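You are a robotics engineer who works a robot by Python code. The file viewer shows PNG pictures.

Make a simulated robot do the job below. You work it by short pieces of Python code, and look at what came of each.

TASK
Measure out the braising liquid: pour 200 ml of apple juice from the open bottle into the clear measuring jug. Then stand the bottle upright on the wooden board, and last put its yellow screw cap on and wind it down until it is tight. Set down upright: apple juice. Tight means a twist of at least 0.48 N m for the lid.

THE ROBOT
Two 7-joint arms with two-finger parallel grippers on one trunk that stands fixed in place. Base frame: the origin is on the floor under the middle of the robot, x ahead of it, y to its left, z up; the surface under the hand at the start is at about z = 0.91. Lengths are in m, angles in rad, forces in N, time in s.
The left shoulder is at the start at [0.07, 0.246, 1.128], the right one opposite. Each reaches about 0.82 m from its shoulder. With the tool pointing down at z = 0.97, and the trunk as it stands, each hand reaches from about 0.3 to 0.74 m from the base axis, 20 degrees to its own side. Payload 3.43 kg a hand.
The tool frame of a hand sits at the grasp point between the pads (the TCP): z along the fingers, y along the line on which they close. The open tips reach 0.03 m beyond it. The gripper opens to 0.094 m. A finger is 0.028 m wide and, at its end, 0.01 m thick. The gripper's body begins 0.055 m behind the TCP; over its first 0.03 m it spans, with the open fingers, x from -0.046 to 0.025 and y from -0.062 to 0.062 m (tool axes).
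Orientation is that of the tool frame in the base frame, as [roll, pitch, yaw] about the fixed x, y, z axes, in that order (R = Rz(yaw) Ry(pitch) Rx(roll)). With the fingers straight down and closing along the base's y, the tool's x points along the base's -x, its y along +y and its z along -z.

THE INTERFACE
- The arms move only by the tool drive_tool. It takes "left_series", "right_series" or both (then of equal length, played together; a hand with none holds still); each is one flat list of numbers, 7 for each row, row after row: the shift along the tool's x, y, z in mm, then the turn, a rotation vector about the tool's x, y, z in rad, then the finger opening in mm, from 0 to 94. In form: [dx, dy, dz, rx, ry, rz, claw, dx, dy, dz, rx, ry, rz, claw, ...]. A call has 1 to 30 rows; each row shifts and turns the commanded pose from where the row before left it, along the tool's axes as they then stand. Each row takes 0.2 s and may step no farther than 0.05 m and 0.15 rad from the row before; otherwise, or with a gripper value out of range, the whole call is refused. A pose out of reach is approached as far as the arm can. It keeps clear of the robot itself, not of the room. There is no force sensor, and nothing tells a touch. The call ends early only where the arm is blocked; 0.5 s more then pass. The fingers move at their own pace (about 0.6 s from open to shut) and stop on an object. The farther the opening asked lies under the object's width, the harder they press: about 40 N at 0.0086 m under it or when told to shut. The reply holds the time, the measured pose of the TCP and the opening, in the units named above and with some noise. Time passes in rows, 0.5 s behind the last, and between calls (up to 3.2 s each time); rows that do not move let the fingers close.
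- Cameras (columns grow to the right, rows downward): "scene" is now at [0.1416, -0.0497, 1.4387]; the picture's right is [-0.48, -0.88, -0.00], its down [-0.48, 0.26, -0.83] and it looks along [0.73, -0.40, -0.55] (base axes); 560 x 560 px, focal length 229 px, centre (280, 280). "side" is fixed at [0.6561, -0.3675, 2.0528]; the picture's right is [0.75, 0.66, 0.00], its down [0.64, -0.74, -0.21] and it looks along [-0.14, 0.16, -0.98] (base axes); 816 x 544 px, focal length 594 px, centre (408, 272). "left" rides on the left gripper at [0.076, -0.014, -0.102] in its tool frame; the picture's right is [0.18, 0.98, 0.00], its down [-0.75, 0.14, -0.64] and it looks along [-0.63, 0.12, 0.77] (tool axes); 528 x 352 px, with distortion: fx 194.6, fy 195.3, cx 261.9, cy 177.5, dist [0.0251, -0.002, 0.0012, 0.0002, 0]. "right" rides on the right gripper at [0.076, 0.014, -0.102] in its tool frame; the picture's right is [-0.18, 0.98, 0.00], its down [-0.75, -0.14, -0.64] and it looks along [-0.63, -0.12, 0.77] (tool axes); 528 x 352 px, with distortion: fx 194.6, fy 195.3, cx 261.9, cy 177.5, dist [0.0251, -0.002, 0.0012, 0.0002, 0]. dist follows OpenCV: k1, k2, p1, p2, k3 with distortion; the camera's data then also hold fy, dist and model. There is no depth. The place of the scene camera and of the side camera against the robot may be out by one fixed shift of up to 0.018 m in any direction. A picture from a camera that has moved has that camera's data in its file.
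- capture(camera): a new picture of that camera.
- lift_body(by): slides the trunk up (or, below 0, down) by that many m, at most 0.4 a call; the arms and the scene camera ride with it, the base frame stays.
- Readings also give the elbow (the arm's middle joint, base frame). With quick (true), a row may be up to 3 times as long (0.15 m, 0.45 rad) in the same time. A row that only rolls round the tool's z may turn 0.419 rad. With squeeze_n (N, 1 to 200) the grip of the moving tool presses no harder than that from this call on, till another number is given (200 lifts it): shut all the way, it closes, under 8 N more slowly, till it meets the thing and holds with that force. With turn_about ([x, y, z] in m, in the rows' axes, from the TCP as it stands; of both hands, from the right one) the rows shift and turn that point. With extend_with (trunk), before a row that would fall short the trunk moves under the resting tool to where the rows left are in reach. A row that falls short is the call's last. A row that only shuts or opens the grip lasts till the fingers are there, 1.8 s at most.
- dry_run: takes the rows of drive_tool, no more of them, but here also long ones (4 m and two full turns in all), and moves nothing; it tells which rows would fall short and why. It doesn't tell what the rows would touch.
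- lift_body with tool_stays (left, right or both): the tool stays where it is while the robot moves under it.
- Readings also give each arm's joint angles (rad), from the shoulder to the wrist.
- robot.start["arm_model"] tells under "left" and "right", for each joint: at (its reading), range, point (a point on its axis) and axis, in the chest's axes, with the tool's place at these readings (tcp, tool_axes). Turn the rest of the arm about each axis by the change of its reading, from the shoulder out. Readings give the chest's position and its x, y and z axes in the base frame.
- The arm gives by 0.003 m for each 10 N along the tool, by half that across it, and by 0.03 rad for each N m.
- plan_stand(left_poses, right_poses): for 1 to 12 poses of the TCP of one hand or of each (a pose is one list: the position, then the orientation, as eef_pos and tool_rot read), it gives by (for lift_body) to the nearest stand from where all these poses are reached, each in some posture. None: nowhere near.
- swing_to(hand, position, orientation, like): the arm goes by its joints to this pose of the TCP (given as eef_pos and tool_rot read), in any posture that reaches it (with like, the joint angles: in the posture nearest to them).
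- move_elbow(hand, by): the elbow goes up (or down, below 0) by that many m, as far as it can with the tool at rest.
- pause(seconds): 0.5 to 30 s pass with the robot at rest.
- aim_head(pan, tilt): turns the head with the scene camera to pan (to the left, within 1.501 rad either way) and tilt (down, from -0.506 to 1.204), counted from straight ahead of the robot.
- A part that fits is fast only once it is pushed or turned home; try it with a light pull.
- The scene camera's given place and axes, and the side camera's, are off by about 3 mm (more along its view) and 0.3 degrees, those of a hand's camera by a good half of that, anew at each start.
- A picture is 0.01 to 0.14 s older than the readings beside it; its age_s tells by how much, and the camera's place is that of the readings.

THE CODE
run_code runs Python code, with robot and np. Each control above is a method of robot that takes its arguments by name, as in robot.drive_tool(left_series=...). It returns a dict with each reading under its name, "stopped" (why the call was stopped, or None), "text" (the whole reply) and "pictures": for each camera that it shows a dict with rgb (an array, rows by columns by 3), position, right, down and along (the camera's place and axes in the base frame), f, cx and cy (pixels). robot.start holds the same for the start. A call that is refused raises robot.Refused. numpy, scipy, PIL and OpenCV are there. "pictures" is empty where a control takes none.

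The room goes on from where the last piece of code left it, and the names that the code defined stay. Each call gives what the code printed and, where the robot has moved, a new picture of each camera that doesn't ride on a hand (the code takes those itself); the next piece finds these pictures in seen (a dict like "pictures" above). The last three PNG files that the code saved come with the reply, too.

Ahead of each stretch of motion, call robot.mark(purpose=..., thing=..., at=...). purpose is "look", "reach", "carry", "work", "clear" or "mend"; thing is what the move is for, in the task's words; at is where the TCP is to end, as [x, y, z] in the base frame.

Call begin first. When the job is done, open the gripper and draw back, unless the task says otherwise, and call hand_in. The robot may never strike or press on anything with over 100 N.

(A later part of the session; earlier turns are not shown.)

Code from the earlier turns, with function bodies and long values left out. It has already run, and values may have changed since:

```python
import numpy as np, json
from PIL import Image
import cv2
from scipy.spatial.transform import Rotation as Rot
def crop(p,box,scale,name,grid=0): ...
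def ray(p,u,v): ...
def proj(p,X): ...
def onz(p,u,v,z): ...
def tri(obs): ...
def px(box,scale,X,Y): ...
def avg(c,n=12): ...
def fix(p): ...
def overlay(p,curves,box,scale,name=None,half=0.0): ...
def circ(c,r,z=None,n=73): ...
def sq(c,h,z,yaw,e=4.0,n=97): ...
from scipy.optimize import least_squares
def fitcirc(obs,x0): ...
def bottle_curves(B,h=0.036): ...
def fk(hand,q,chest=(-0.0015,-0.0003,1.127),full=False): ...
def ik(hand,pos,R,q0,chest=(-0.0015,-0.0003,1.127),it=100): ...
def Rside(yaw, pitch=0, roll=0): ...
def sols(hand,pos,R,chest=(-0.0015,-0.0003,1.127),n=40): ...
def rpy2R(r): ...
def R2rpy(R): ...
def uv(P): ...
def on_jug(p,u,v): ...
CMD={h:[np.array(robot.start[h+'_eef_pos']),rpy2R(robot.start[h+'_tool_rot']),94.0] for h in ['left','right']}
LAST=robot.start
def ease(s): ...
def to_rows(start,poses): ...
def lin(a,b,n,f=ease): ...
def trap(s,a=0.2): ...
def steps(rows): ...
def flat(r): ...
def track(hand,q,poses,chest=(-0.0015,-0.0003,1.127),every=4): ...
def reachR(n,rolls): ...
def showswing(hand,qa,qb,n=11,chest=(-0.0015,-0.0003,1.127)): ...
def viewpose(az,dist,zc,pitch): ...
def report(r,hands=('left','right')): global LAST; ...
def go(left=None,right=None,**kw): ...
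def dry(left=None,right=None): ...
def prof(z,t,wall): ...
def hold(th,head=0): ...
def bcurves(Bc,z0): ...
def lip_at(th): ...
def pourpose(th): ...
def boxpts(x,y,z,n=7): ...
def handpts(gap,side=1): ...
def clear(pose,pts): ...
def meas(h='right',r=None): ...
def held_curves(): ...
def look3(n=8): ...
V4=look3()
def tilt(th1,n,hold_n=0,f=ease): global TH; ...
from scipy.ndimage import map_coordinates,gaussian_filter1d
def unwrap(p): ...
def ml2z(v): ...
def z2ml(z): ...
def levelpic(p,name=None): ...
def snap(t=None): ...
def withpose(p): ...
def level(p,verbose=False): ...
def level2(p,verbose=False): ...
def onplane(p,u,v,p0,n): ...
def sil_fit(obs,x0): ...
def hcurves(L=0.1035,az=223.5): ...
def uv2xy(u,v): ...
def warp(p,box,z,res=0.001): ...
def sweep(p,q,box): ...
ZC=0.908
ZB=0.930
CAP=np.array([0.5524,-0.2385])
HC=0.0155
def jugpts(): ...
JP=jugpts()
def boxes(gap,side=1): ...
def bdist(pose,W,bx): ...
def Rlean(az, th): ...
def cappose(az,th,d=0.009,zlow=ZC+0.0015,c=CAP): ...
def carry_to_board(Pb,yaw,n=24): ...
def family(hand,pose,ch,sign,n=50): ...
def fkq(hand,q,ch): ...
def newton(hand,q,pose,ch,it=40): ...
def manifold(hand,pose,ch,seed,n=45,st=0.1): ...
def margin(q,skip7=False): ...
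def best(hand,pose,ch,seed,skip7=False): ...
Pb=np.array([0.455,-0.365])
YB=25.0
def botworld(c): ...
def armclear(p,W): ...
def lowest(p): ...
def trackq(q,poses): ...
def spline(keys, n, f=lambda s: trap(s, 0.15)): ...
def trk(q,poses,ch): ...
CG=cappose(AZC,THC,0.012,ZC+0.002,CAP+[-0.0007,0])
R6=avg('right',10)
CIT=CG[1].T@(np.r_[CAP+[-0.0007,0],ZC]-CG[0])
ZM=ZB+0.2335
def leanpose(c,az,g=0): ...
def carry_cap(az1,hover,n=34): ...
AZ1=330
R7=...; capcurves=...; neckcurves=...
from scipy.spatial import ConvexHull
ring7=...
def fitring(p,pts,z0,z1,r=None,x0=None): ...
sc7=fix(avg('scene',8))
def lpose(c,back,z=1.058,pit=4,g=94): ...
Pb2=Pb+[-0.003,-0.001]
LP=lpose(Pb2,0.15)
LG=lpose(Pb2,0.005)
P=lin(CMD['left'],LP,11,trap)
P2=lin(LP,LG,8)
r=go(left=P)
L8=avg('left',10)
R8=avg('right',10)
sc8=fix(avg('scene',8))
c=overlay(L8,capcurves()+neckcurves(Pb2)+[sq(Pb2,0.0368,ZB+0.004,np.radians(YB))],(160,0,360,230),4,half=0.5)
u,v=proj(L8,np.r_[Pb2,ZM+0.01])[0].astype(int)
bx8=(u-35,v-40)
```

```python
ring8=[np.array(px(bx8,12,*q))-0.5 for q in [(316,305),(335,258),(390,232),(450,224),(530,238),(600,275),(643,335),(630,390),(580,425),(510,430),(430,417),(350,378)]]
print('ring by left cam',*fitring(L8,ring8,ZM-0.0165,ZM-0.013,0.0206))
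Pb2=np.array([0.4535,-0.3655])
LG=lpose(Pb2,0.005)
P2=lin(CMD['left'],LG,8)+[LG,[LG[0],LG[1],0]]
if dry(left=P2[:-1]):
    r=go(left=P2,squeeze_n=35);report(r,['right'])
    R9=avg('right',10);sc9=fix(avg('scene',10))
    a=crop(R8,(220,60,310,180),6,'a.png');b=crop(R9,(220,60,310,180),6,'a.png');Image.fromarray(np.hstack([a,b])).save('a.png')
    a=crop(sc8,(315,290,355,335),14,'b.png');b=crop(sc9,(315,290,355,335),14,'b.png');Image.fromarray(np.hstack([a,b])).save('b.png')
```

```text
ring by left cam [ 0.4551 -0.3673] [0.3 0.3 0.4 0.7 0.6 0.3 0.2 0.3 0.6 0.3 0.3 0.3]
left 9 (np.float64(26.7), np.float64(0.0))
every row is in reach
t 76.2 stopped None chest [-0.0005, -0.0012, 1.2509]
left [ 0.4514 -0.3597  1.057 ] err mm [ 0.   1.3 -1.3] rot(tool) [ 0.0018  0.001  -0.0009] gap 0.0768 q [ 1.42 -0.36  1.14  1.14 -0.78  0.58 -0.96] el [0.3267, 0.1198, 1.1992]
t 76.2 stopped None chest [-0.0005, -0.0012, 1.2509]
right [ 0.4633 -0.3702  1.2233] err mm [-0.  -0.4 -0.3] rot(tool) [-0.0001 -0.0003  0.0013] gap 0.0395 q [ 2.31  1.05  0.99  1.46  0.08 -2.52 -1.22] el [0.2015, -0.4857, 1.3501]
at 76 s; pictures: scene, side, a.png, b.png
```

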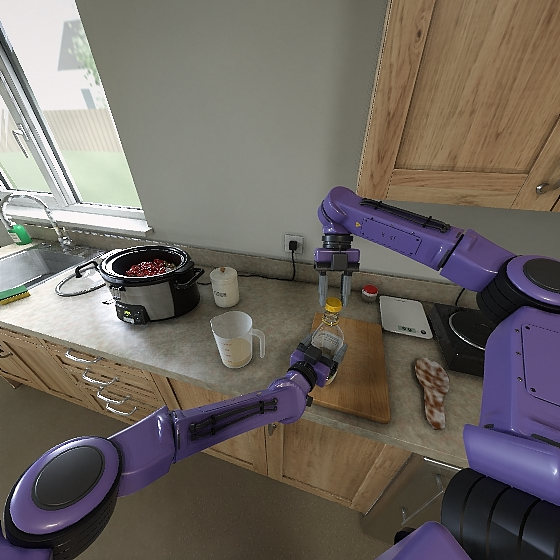

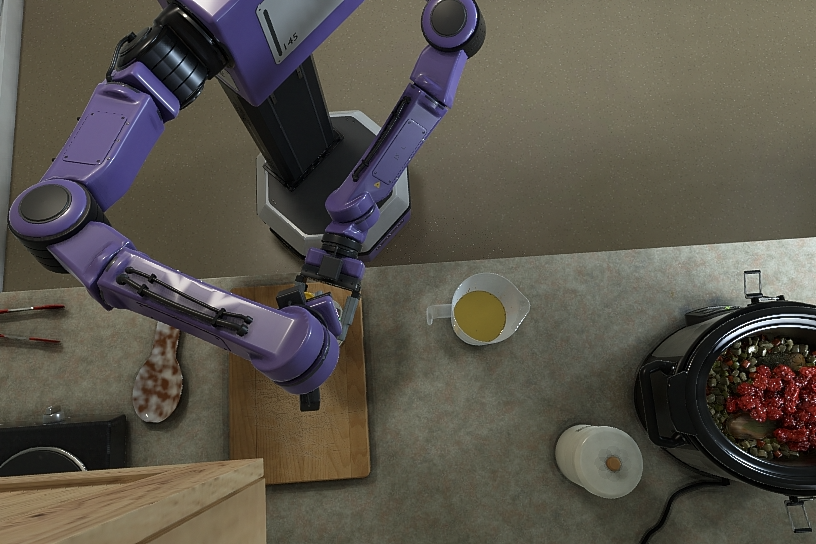

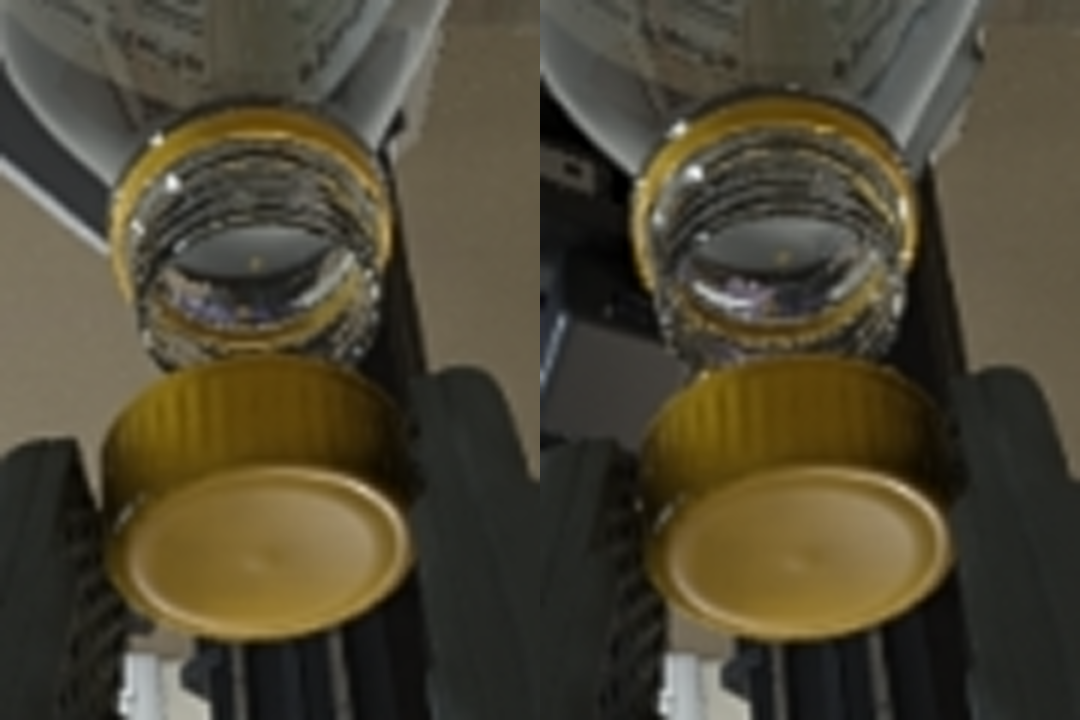

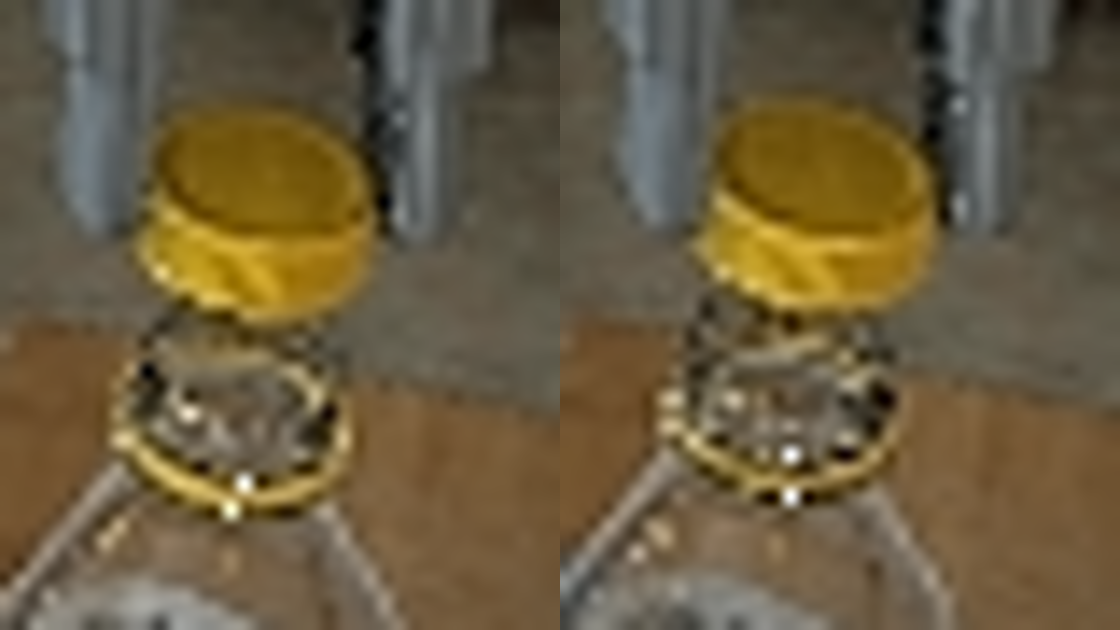

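```python
def hull(p,c,r,z0,z1,r1=None,tilt=(0,0)):
    t=np.linspace(0,2*np.pi,120,endpoint=False);Rt=Rot.from_rotvec([*tilt,0]).as_matrix()
    X=np.vstack([np.stack([rr*np.cos(t),rr*np.sin(t),np.full(120,z)],1) for rr,z in ((r,z0),(r1 or r,z1))])@Rt.T+c
    q=proj(p,X)
    if 'dist' not in p: q=q-0.5
    return q,ConvexHull(q)
def sat(p):
    im=p['rgbf'];return ((im[...,0]+im[...,1])/2-im[...,2])/(im.sum(2)/3+25)
def edges(p,c,r,z0,z1,r1=None,w=2.0,thr=0.07,n=48):
    q,H=hull(p,c,r,z0,z1,r1);poly=q[H.vertices];poly=np.vstack([poly,poly[:1]]);s=np.r_[0,np.cumsum(np.linalg.norm(np.diff(poly,axis=0),axis=1))]
    S=sat(p);out=[]
    for a in np.linspace(0,s[-1],n,endpoint=False):
        f=lambda a:np.array([np.interp(a%s[-1],s,poly[:,0]),np.interp(a%s[-1],s,poly[:,1])])
        x=f(a);tn=f(a+1)-f(a-1);nn=np.array([tn[1],-tn[0]])/np.linalg.norm(tn)
        if nn@(x-poly.mean(0))<0: nn=-nn
        ts=np.arange(-w-1,w+1,0.1);pr=map_coordinates(S,[x[1]+ts*nn[1],x[0]+ts*nn[0]],order=3);g=-gaussian_filter1d(pr,3,order=1)*10
        g[:10]=0;g[-10:]=0;i=g.argmax()
        if g[i]>thr and 10<i<len(g)-11: out.append(x+ts[i]*nn)
    return np.array(out)
def fit2(p,c,r,z0,z1,r1=None,w=2.5,thr=0.07,free_r=False):
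    c=np.array(c,float)
    for it in range(4):
        E=edges(p,c,r,z0,z1,r1,w if it<2 else 1.3,thr)
        def f(x):
            dr=x[2]/1000 if free_r else 0
            q,H=hull(p,c+[x[0]/1000,x[1]/1000,0],r+dr,z0,z1,(r1 or r)+dr);return (E@H.equations[:,:2].T+H.equations[:,2]).max(1)
        s=least_squares(f,[1e-3]*(3 if free_r else 2),loss='soft_l1',f_scale=0.3,diff_step=None,x_scale=1.0,jac='3-point')
        c[:2]+=s.x[:2]/1000
        if free_r: r+=s.x[2]/1000;r1=r1 and r1+s.x[2]/1000
    return c,r,len(E),float(np.median(np.abs(s.fun))),E
ZCAP=ZM+0.025;ZR=ZM-0.01475
viz=[]
FIT={}
for nm,p,c0,r0,box,scl in (('R8',R8,[0.4515,-0.364],[0.4507,-0.3658],(220,60,310,180),5),('R9',R9,[0.4515,-0.364],[0.452,-0.365],(220,60,310,180),5),('L8',L8,[0.455,-0.365],[0.4551,-0.3673],(225,140,275,200),10),('sc8',sc8,[0.454,-0.365],[0.452,-0.365],(315,292,350,332),15),('sc9',sc9,[0.454,-0.365],[0.453,-0.365],(315,292,350,332),15)):
    a=fit2(p,[*c0,ZCAP],0.0203,0,0.0148,0.0198,free_r=True);b=fit2(p,[*r0,ZR],0.0206,-0.00175,0.00175,free_r=True,thr=0.05)
    FIT[nm]=(a,b)
    print(nm,'cap',a[0],round(a[1],4),a[2],round(a[3],2),'ring',b[0],round(b[1],4),b[2],round(b[3],2),'ring-cap mm',((b[0]-a[0])[:2]*1000).round(1))
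    c=overlay(p,[circ(a[0],a[1]),circ(a[0],a[1]-0.0005,ZCAP+0.0148),circ(b[0],b[1],ZR-0.00175),circ(b[0],b[1],ZR+0.00175)],box,scl,half=0.5 if 'dist' in p else 0)
    for e in np.vstack([a[4],b[4]]): cv2.circle(c,tuple(int(v) for v in (e+0.5-box[:2])*scl),2,(255,255,255),-1)
    viz.append(c)
Image.fromarray(np.hstack(viz[:3])).save('a.png');Image.fromarray(np.hstack(viz[3:])).save('b.png')
```

```text
R8 cap [ 0.449  -0.3614  1.1885] 0.021 44 0.31 ring [ 0.4521 -0.3648  1.1487] 0.0195 31 0.5 ring-cap mm [ 3.  -3.4]
R9 cap [ 0.4488 -0.3612  1.1885] 0.021 41 0.31 ring [ 0.4537 -0.3662  1.1487] 0.0195 31 0.16 ring-cap mm [ 4.9 -5. ]
L8 cap [ 0.4545 -0.3615  1.1885] 0.0194 44 0.22 ring [ 0.4554 -0.3666  1.1487] 0.0215 40 0.32 ring-cap mm [ 0.9 -5.1]
sc8 cap [ 0.4553 -0.3678  1.1885] 0.0189 45 0.29 ring [ 0.4518 -0.3653  1.1487] 0.0236 37 0.17 ring-cap mm [-3.6  2.4]
sc9 cap [ 0.4548 -0.3676  1.1885] 0.0189 42 0.22 ring [ 0.4523 -0.3633  1.1487] 0.0207 32 0.22 ring-cap mm [-2.6  4.3]
at 76 s; pictures: a.png, b.png
```

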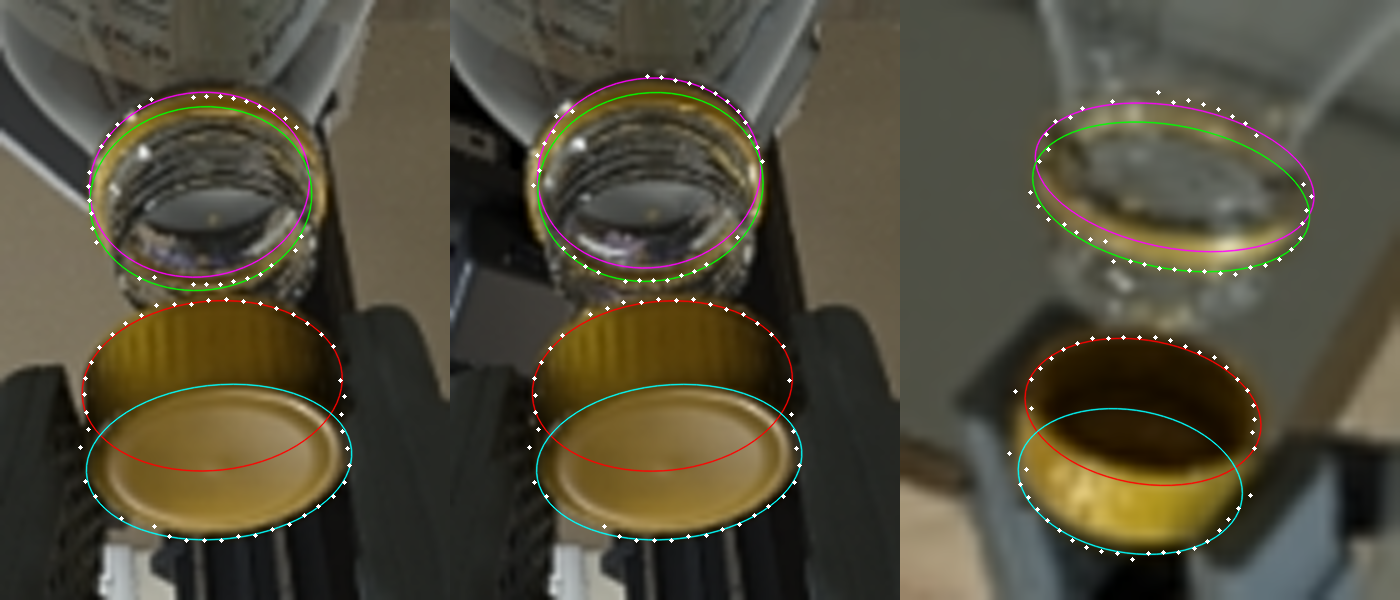

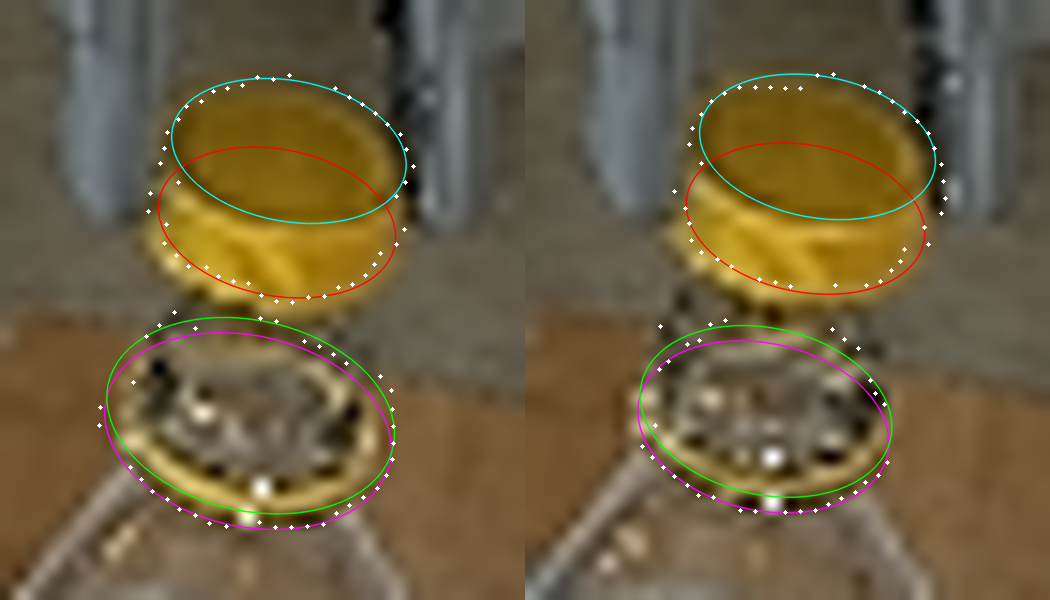

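```python
def P_(box,scl,pts,dx=0): return np.array([[box[0]+(x-dx)/scl-0.5,box[1]+y/scl-0.5] for x,y in pts])
ringR8=P_((220,60),6,[(111,232),(120,182),(150,142),(200,113),(255,104),(310,113),(360,145),(386,185),(393,225),(386,265),(118,280)])
ringR9=P_((220,60),6,[(635,222),(644,172),(676,132),(724,104),(780,95),(836,104),(884,136),(911,177),(918,216),(911,258),(643,272)],540)
capR=FIT['R8'][0][4];capR9=FIT['R9'][0][4]
capL=P_(bx8,12,[(297,610),(315,555),(370,513),(440,503),(510,520),(570,565),(592,615),(575,680),(520,745),(450,764),(380,750),(320,708),(297,655)])
ringL=np.array(ring8)
capS8=P_((315,290),14,[(245,102),(310,115),(360,155),(377,215),(372,270),(335,312),(275,325),(210,315),(160,285),(138,245),(148,165),(185,115)])
ringS8=P_((315,290),14,[(110,430),(125,460),(165,492),(230,515),(290,510),(335,480),(352,435),(112,400)])
capS9=P_((315,290),14,[(810,96),(870,110),(920,150),(937,210),(930,268),(895,305),(835,318),(770,308),(718,278),(697,238),(708,160),(745,110)],560)
ringS9=P_((315,290),14,[(658,420),(675,450),(715,482),(785,503),(845,497),(888,468),(903,420),(660,395)],560)
def resid(p,E,c,r,z0,z1,r1=None,off=(0,0),tilt=(0,0)):
    q,H=hull(p,np.array(c),r,z0,z1,r1,tilt);return ((E+off)@H.equations[:,:2].T+H.equations[:,2]).max(1)
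def model(x,parts=False):
    # cap centre fixed; ring offsets in mm; each picture gets its own pixel shift
    C0=np.array([0.4545,-0.365,ZCAP]);r8=C0+x[:3]/1000;r9=r8+np.r_[x[3:5],0]/1000;rr=x[5]/1000;rc=x[6]/1000;tl=x[17:19]/100
    o=[]
    for i,(p,Ec,Er,rp,w) in enumerate(((R8,capR,ringR8,r8,1),(L8,capL,ringL,r8,1),(sc8,capS8,ringS8,r8,1),(R9,capR9,ringR9,r9,1),(sc9,capS9,ringS9,r9,1))):
        off=x[7+2*i:9+2*i];o+=[resid(p,Ec,C0,rc,0,0.0148,rc-0.0005,off,tl)*(0.6 if len(Ec)>20 else 1),resid(p,Er,rp,rr,-0.00175,0.00175,None,off)]
    return o if parts else np.concatenate(o)
s=least_squares(model,np.r_[0,0,-43,1,1,20.6,20.3,np.zeros(12)],loss='soft_l1',f_scale=0.3)
x=s.x;cov=np.linalg.inv(s.jac.T@s.jac)*0.3**2
print('ring-cap (8)',x[:3].round(2),'shift',x[3:5].round(2),'=> now',(x[:2]+x[3:5]).round(2),'r',x[5:7].round(2),'tilt crad',x[17:].round(2));print('sd',np.sqrt(np.diag(cov)).round(2));print(x[7:17].round(1))
print([np.abs(o).mean().round(2) for o in model(x,True)])
XF=x.copy()
# neck length above the ring, from the close pictures
C0=np.array([0.4545,-0.365,ZCAP]);r9=C0+(x[:3]+np.r_[x[3:5],0])/1000
def shifted(p,off):
    q=dict(p);q['cx']=p['cx']-off[0];q['cy']=p['cy']-off[1];return q
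a=overlay(shifted(R9,x[13:15]),[circ(r9,x[5]/1000),circ(r9,0.0172,r9[2]+0.0135),circ(C0,x[6]/1000)],(225,65,300,140),10,half=0.5)
r8=C0+x[:3]/1000
b=overlay(shifted(L8,x[9:11]),[circ(r8,x[5]/1000),circ(r8,0.0172,r8[2]+0.0135),circ(C0,x[6]/1000)],(225,143,275,193),15,half=0.5)
Image.fromarray(np.hstack([a,b])).save('a.png')
crop(V4[2],(460,290,510,340),16,'b.png',5)
```

```text
ring-cap (8) [ -1.3   -1.56 -42.26] shift [2.4 0.7] => now [ 1.09 -0.86] r [20.72 19.98] tilt crad [-4.11 -0.37]
sd [0.21 0.22 0.29 0.22 0.23 0.12 0.07 0.16 0.12 0.13 0.14 0.14 0.13 0.18 0.13 0.13 0.12 1.06 0.84]
[-1.3 -4.9 -0.8 -0.7 -0.2 -0.2 -1.2 -5.2 -0.1 -0.2]
[np.float64(0.16), np.float64(0.2), np.float64(0.28), np.float64(0.33), np.float64(0.2), np.float64(0.19), np.float64(0.17), np.float64(0.23), np.float64(0.15), np.float64(0.2)]
at 76 s; pictures: a.png, b.png
```

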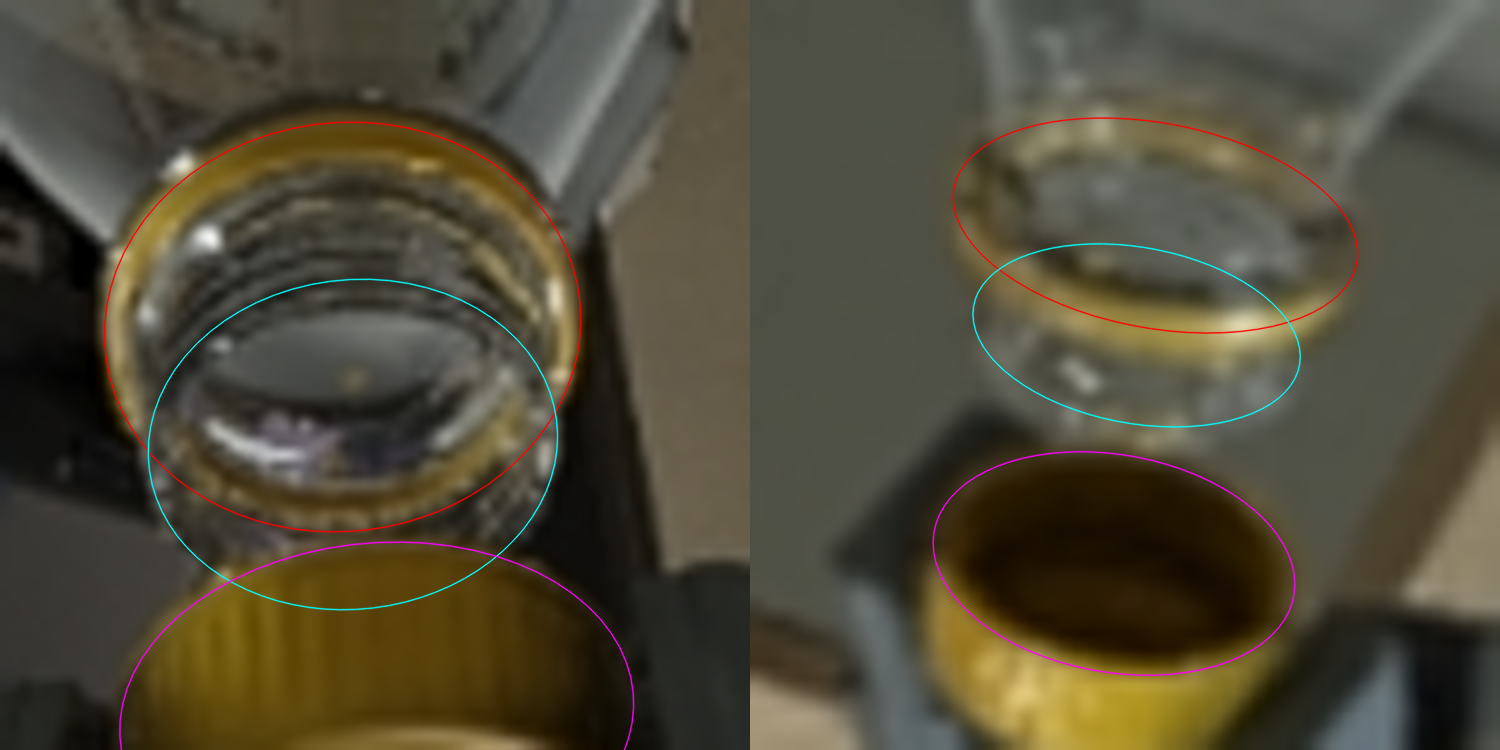

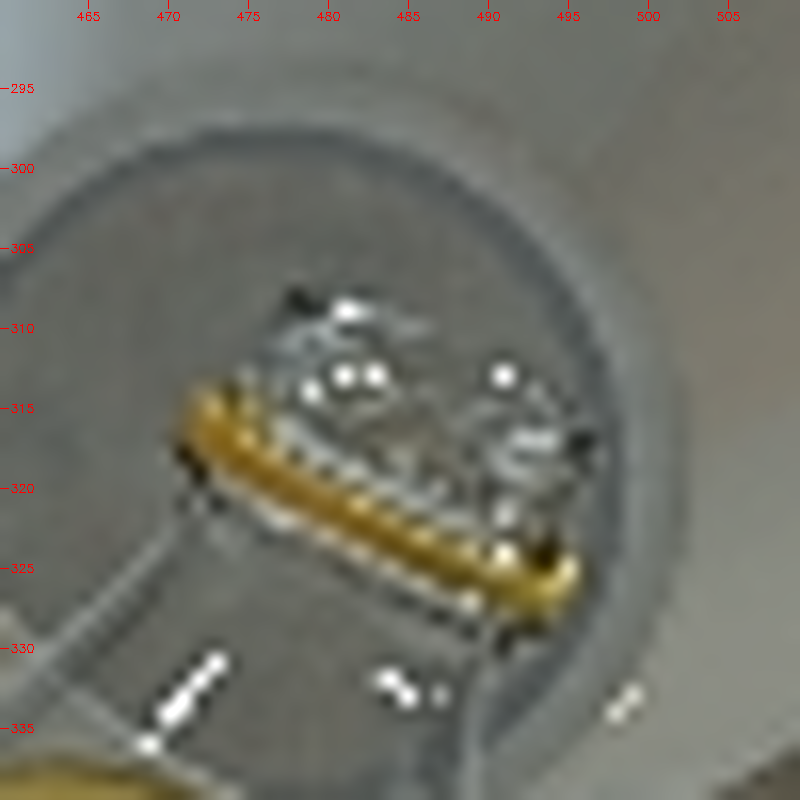

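```python
def toolcam(p,hand='right'):
    # nominal mounting, from the start readings
    P0=robot.start['pictures'][hand];R0_=rpy2R(robot.start[hand+'_tool_rot']);q=dict(p)
    q['position']=np.array([0.076,0.014 if hand=='right' else -0.014,-0.102])
    for k in ('right','down','along'): q[k]=R0_.T@np.array(P0[k])
    return q
def place_cam(p,pose,hand='right'):
    q=toolcam(p,hand);q['position']=pose[0]+pose[1]@q['position']
    for k in ('right','down','along'): q[k]=pose[1]@q[k]
    return q
print(toolcam(R9)['along'],toolcam(R9)['right'])
for nm,p in (('R7',R7),('R9',R9)):
    pc=place_cam(p,CMD['right']);print(nm,'reported-nominal cam mm',((p['position']-pc['position'])*1000).round(1),(p['along']-pc['along']).round(4))
pc=place_cam(R9,CMD['right'])
for dz in (0,0.0015,0.003):
    s=least_squares(lambda x:resid(pc,capR9,[0.455+x[0]/1000,-0.365+x[1]/1000,ZCAP+dz],0.0203+x[2]/1000,0,0.0148,0.0198+x[2]/1000),[0.1,0.1,0.1],loss='soft_l1',f_scale=0.3);print(dz,s.x.round(2))
pc=place_cam(R6,CG)
a=fit2(pc,[*CAP,ZC],0.0203,0,0.0148,0.0198,free_r=True);print('at pick-up',a[:4],(a[0][:2]-CAP)*1000)
a=overlay(place_cam(R6,CMD['right']),capcurves(),(220,100,310,180),8,half=0.5);b=overlay(place_cam(R9,CMD['right']),capcurves(),(220,100,310,180),8,half=0.5)
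Image.fromarray(np.hstack([a,b])).save('a.png')
```

```text
[-0.6304 -0.118   0.7672] [-0.1835  0.983   0.0004]
R7 reported-nominal cam mm [-1.5  0.5  1.2] [0.0012 0.003  0.0016]
R9 reported-nominal cam mm [-1.7  0.5  1.4] [0.0016 0.003  0.001 ]
0 [-3.06  1.71  0.28]
0.0015 [-1.44  0.52 -0.14]
0.003 [ 0.18 -0.67 -0.56]
at pick-up (array([ 0.5527, -0.2382,  0.908 ]), np.float64(0.019572754176206915), 44, 0.17254177883107502) [0.2799 0.2895]
at 76 s; pictures: a.png
```

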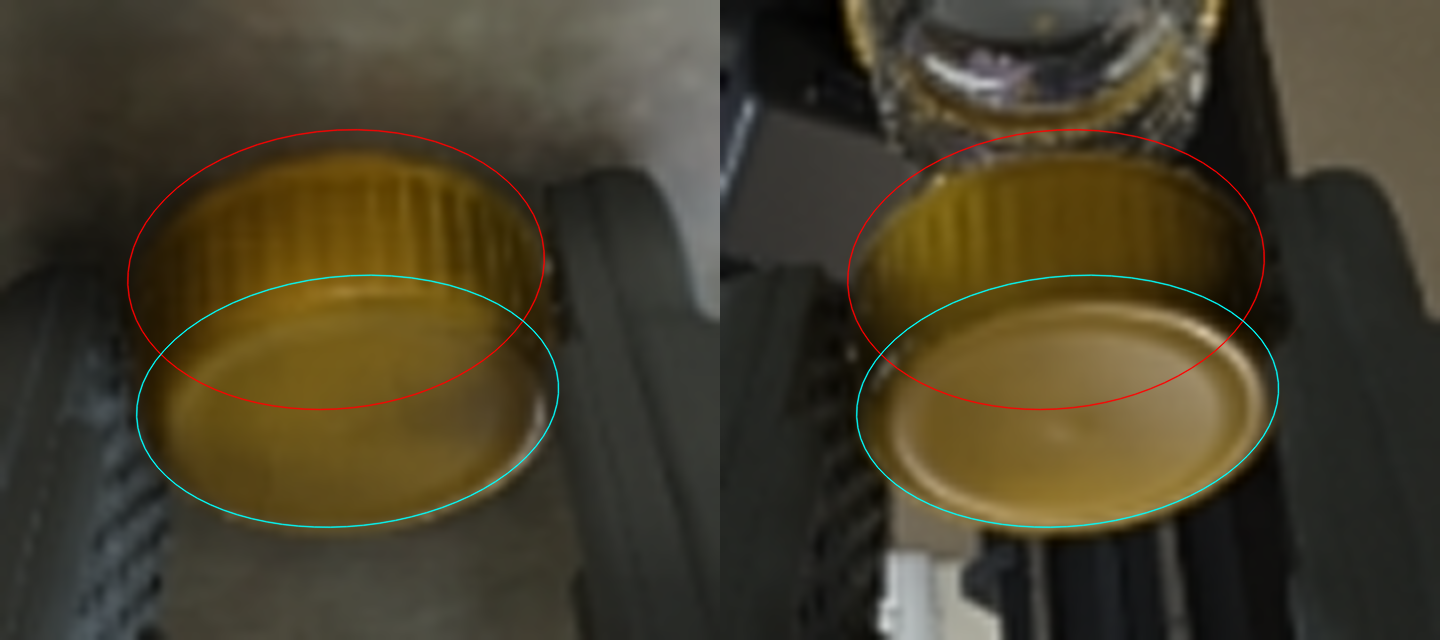

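```python
Rn=CMD['right'][1]
CIT=CIT+Rn.T@np.array([-0.0008,0.0003,0.0015])
cnow=CMD['right'][0]+Rn@CIT
NECK=cnow[:2]+(XF[:2]+XF[3:5])/1000;ZRING=cnow[2]+XF[2]/1000;ZM=ZRING+0.016
print(cnow,NECK,ZRING,ZM)
robot.mark(purpose='carry',thing='yellow screw cap onto the bottle neck',at=flat(leanpose(np.r_[NECK,ZM-0.008],AZ1)[0]))
P=lin(CMD['right'],leanpose(np.r_[NECK,ZM+0.002],AZ1),5)
r=go(right=P);report(r,['left'])
def relfit(pR,pS,dz,show=True):
    C=np.r_[NECK,ZRING+dz];rg=np.r_[NECK,ZRING];pR=place_cam(pR,CMD['right'])
    cv=[circ(C,0.0201),circ(C,0.0196,C[2]+0.0148),circ(rg,0.0207,ZRING-0.00175),circ(rg,0.0207,ZRING+0.00175)]
    a=overlay(pR,cv,(222,80,312,180),8,half=0.5);b=overlay(pS,cv,(315,297,351,337),20)
    Image.fromarray(np.hstack([a,b])).save('a.png')
    a=crop(pR,(222,80,312,180),8,'b.png');b=crop(pS,(315,297,351,337),20,'b.png');Image.fromarray(np.hstack([a,b])).save('b.png')
R10=avg('right',10);sc10=fix(avg('scene',10));relfit(R10,sc10,0.018)
```

```text
[ 0.4542 -0.3647  1.19  ] [ 0.4553 -0.3656] 1.1477367386663986 1.1637367386663986
t 77.6 stopped None chest [-0.0004, -0.0013, 1.2509]
right [ 0.4632 -0.37    1.1995] err mm [-1.2  0.7  0.2] rot(tool) [-0.0001 -0.0003  0.0013] gap 0.0395 q [ 2.25  1.08  1.01  1.49 -0.02 -2.44 -1.27] el [0.2031, -0.4875, 1.3391]
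t 77.6 stopped None chest [-0.0004, -0.0013, 1.2509]
left [ 0.4514 -0.3598  1.057 ] err mm [ 0.   1.2 -1.3] rot(tool) [0.0015 0.004  0.0002] gap 0.0767 q [ 1.42 -0.36  1.14  1.14 -0.78  0.58 -0.96] el [0.3279, 0.1208, 1.1986]
at 78 s; pictures: scene, side, a.png, b.png
```

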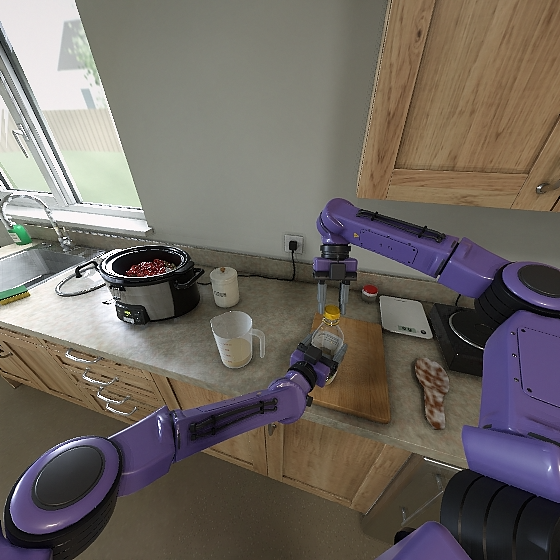

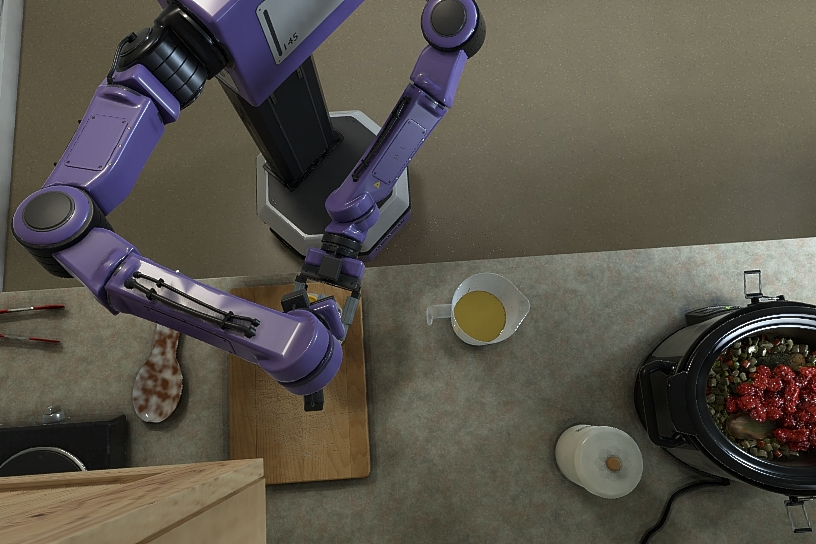

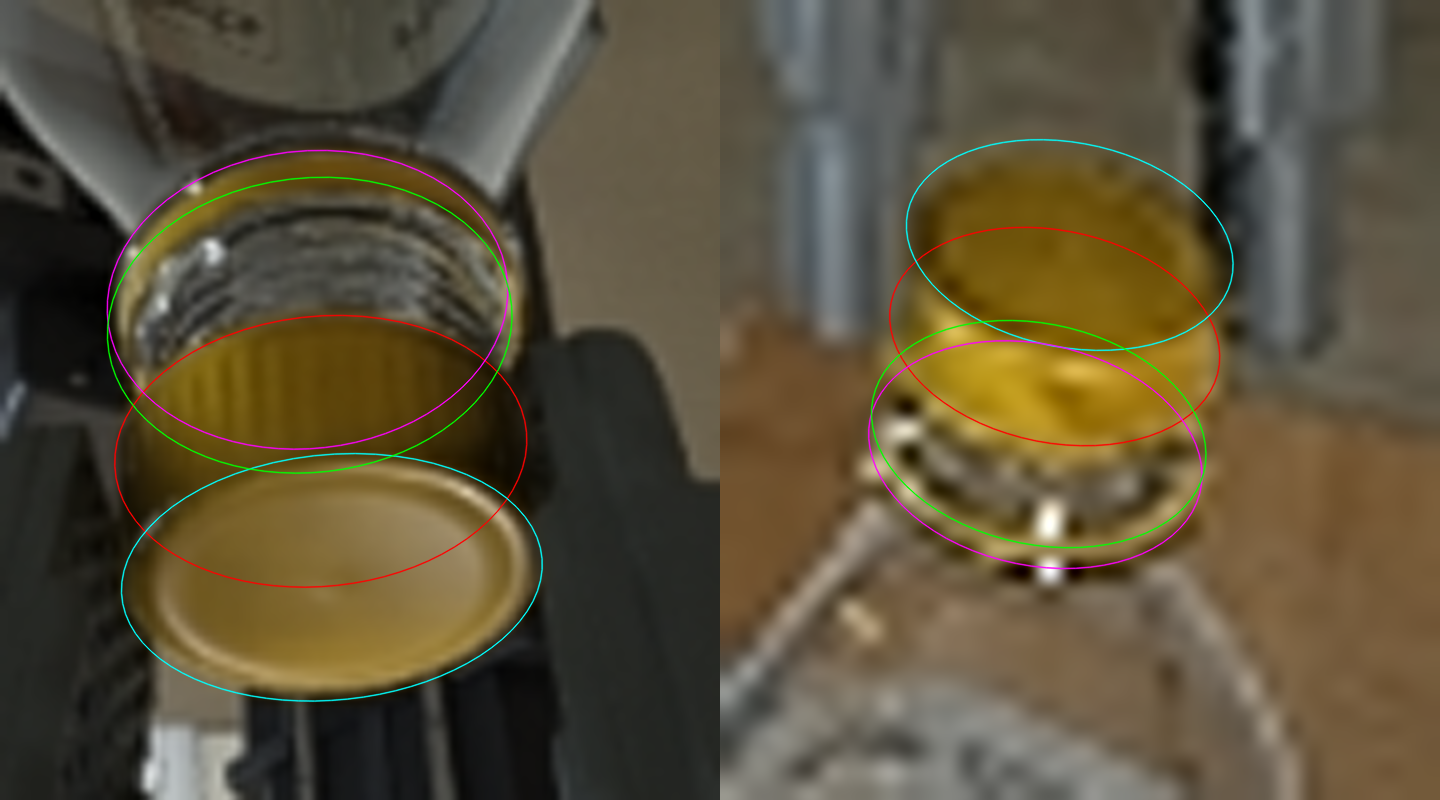

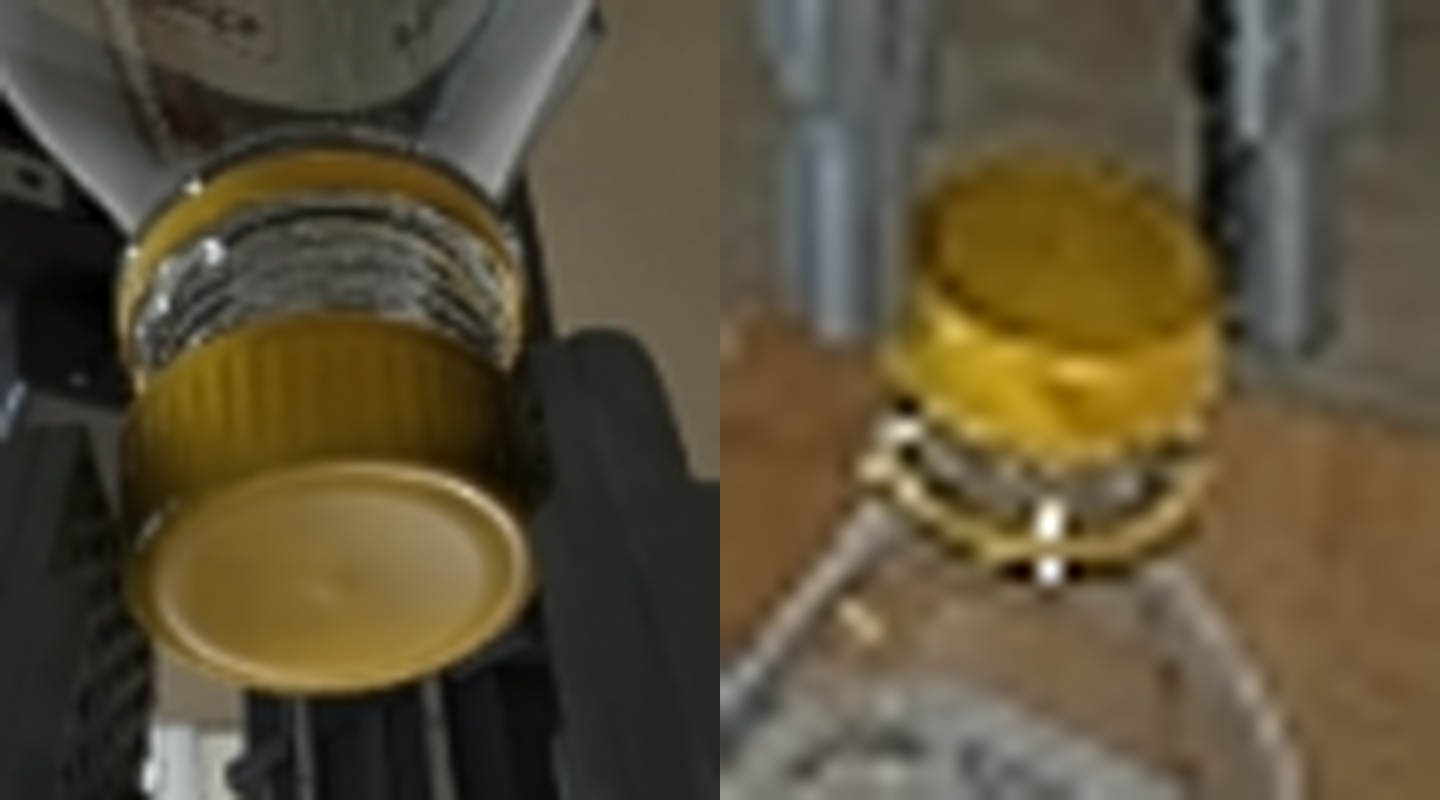

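```python
NECK=NECK+0.0004*CMD['right'][1][:2,1]
P=lin(CMD['right'],leanpose(np.r_[NECK,ZM-0.008],AZ1),5)
r=go(right=P);report(r,['left'])
R11=avg('right',10);sc11=fix(avg('scene',10));relfit(R11,sc11,0.008)
```

```text
t 78.9 stopped None chest [-0.0004, -0.0016, 1.2509]
right [ 0.4636 -0.3719  1.191 ] err mm [-0.6 -0.9  1.7] rot(tool) [-0.0023 -0.0013  0.0031] gap 0.0395 q [ 2.23  1.09  1.02  1.5  -0.05 -2.42 -1.29] el [0.2042, -0.4917, 1.337]
t 78.9 stopped None chest [-0.0004, -0.0016, 1.2509]
left [ 0.4514 -0.36    1.0569] err mm [ 0.   1.  -1.4] rot(tool) [0.0004 0.0009 0.0033] gap 0.0767 q [ 1.42 -0.36  1.14  1.14 -0.78  0.58 -0.96] el [0.3261, 0.1177, 1.2003]
at 79 s; pictures: scene, side, a.png, b.png
```

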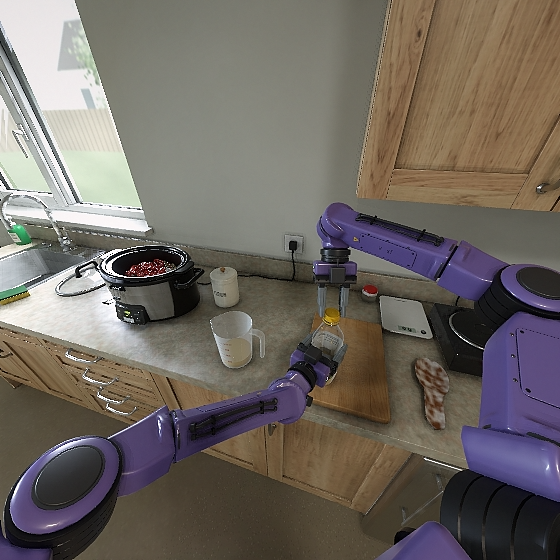

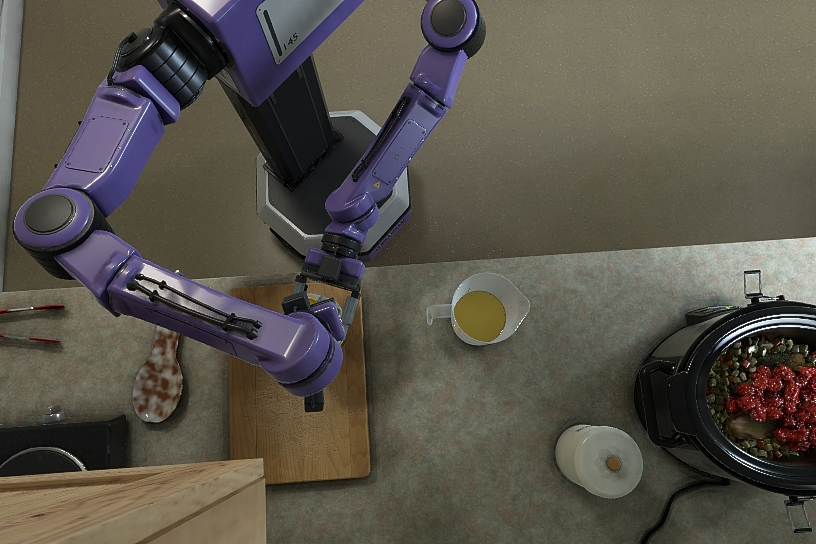

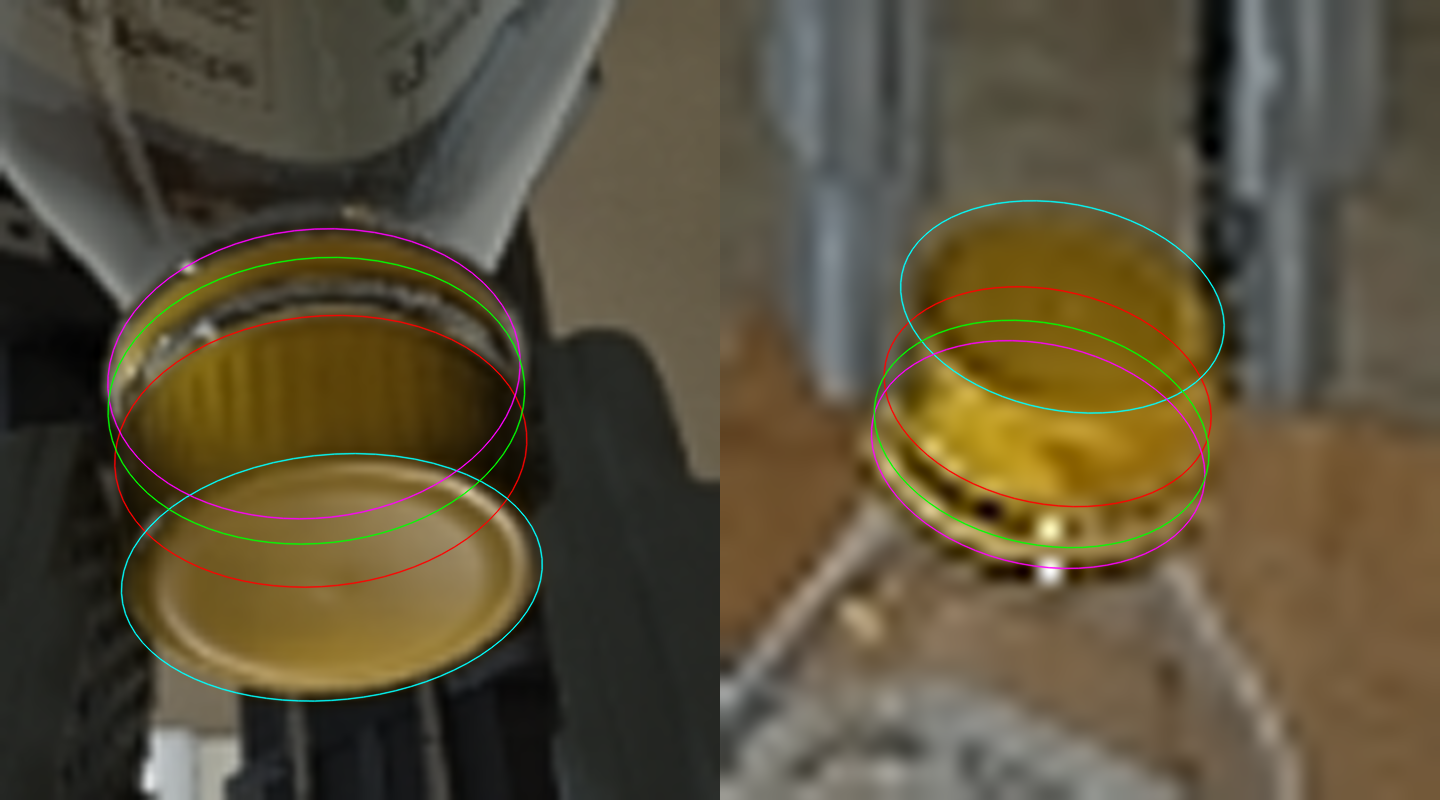

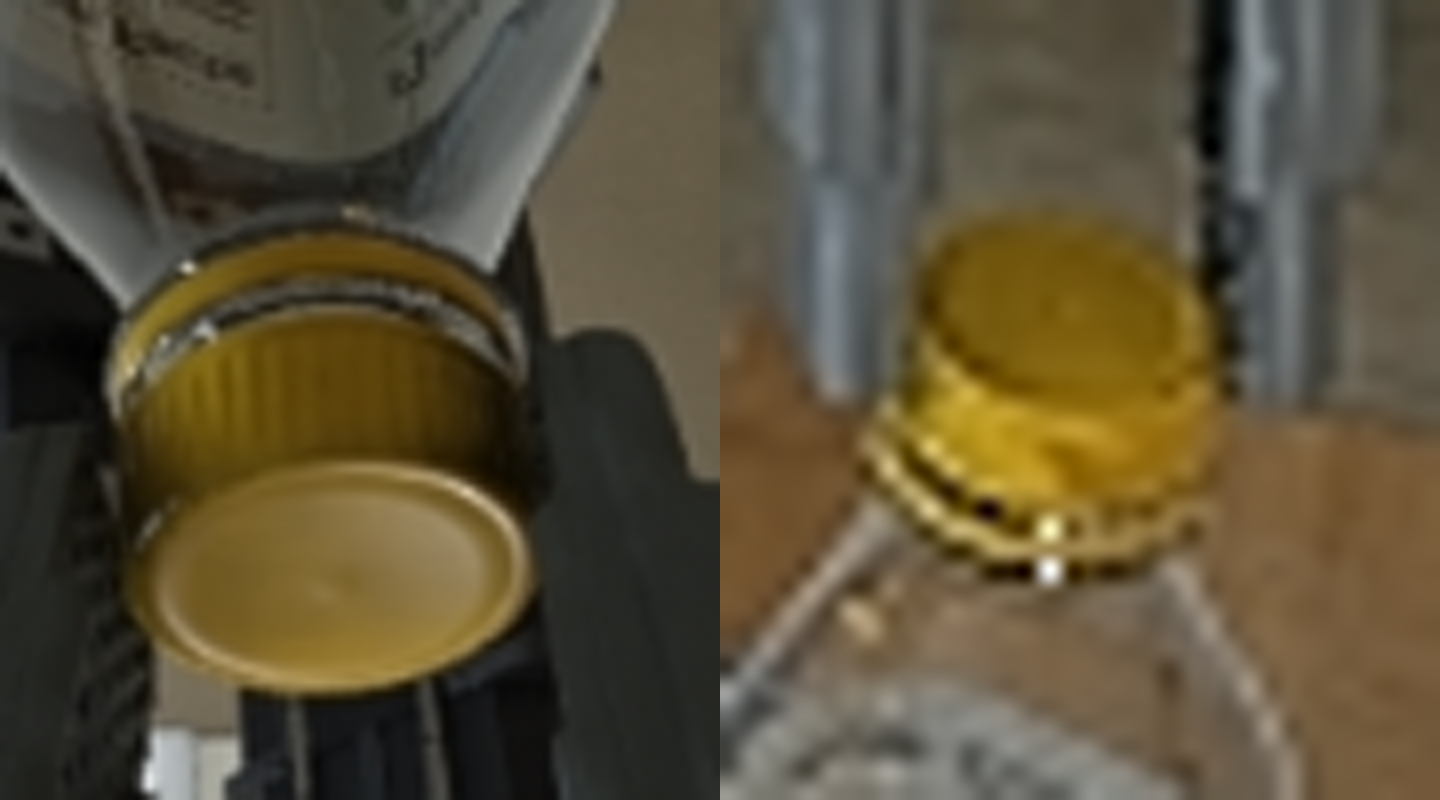

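```python
def ringedge(p,cols=(256,268)):
    # rows of the ring's lower (outer) edge and of the cap's rim in the right camera, near the middle
    S=sat(p)[:,cols[0]:cols[1]].mean(1);y=np.arange(85,135,0.1);pr=map_coordinates(S,[y],order=3);g=gaussian_filter1d(pr,5,order=1)*10
    return [(round(y[i],1),round(g[i],2)) for i in range(1,len(y)-1) if abs(g[i])>0.1 and abs(g[i])>=abs(g[i-1]) and abs(g[i])>abs(g[i+1])]
print(ringedge(R10),ringedge(R11))
P=lin(CMD['right'],leanpose(np.r_[NECK,ZM-0.0115],AZ1),3)
r=go(right=P);report(r,['left'])
R12=avg('right',10);sc12=fix(avg('scene',10));relfit(R12,sc12,0.0045);print(ringedge(R12))
```

```text
[(np.float64(97.6), np.float64(0.18)), (np.float64(99.4), np.float64(0.19)), (np.float64(103.4), np.float64(-0.26)), (np.float64(119.2), np.float64(0.23))] [(np.float64(109.9), np.float64(0.19)), (np.float64(114.1), np.float64(-0.27)), (np.float64(119.3), np.float64(0.26))]
t 79.8 stopped None chest [-0.0003, 0.0004, 1.2507]
right [ 0.4639 -0.3708  1.189 ] err mm [-0.3  0.2  3.2] rot(tool) [-0.0007 -0.0013  0.0022] gap 0.0395 q [ 2.23  1.09  1.02  1.5  -0.06 -2.42 -1.3 ] el [0.2042, -0.4917, 1.337]
t 79.8 stopped None chest [-0.0003, 0.0004, 1.2507]
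left [ 0.451  -0.3599  1.0568] err mm [-0.4  1.1 -1.5] rot(tool) [-0.0007 -0.0003  0.0057] gap 0.0767 q [ 1.42 -0.36  1.14  1.13 -0.79  0.58 -0.96] el [0.3288, 0.1161, 1.1987]
[(np.float64(108.4), np.float64(0.17)), (np.float64(110.0), np.float64(0.18)), (np.float64(114.3), np.float64(-0.28)), (np.float64(119.3), np.float64(0.26))]
at 80 s; pictures: scene, side, a.png, b.png
```

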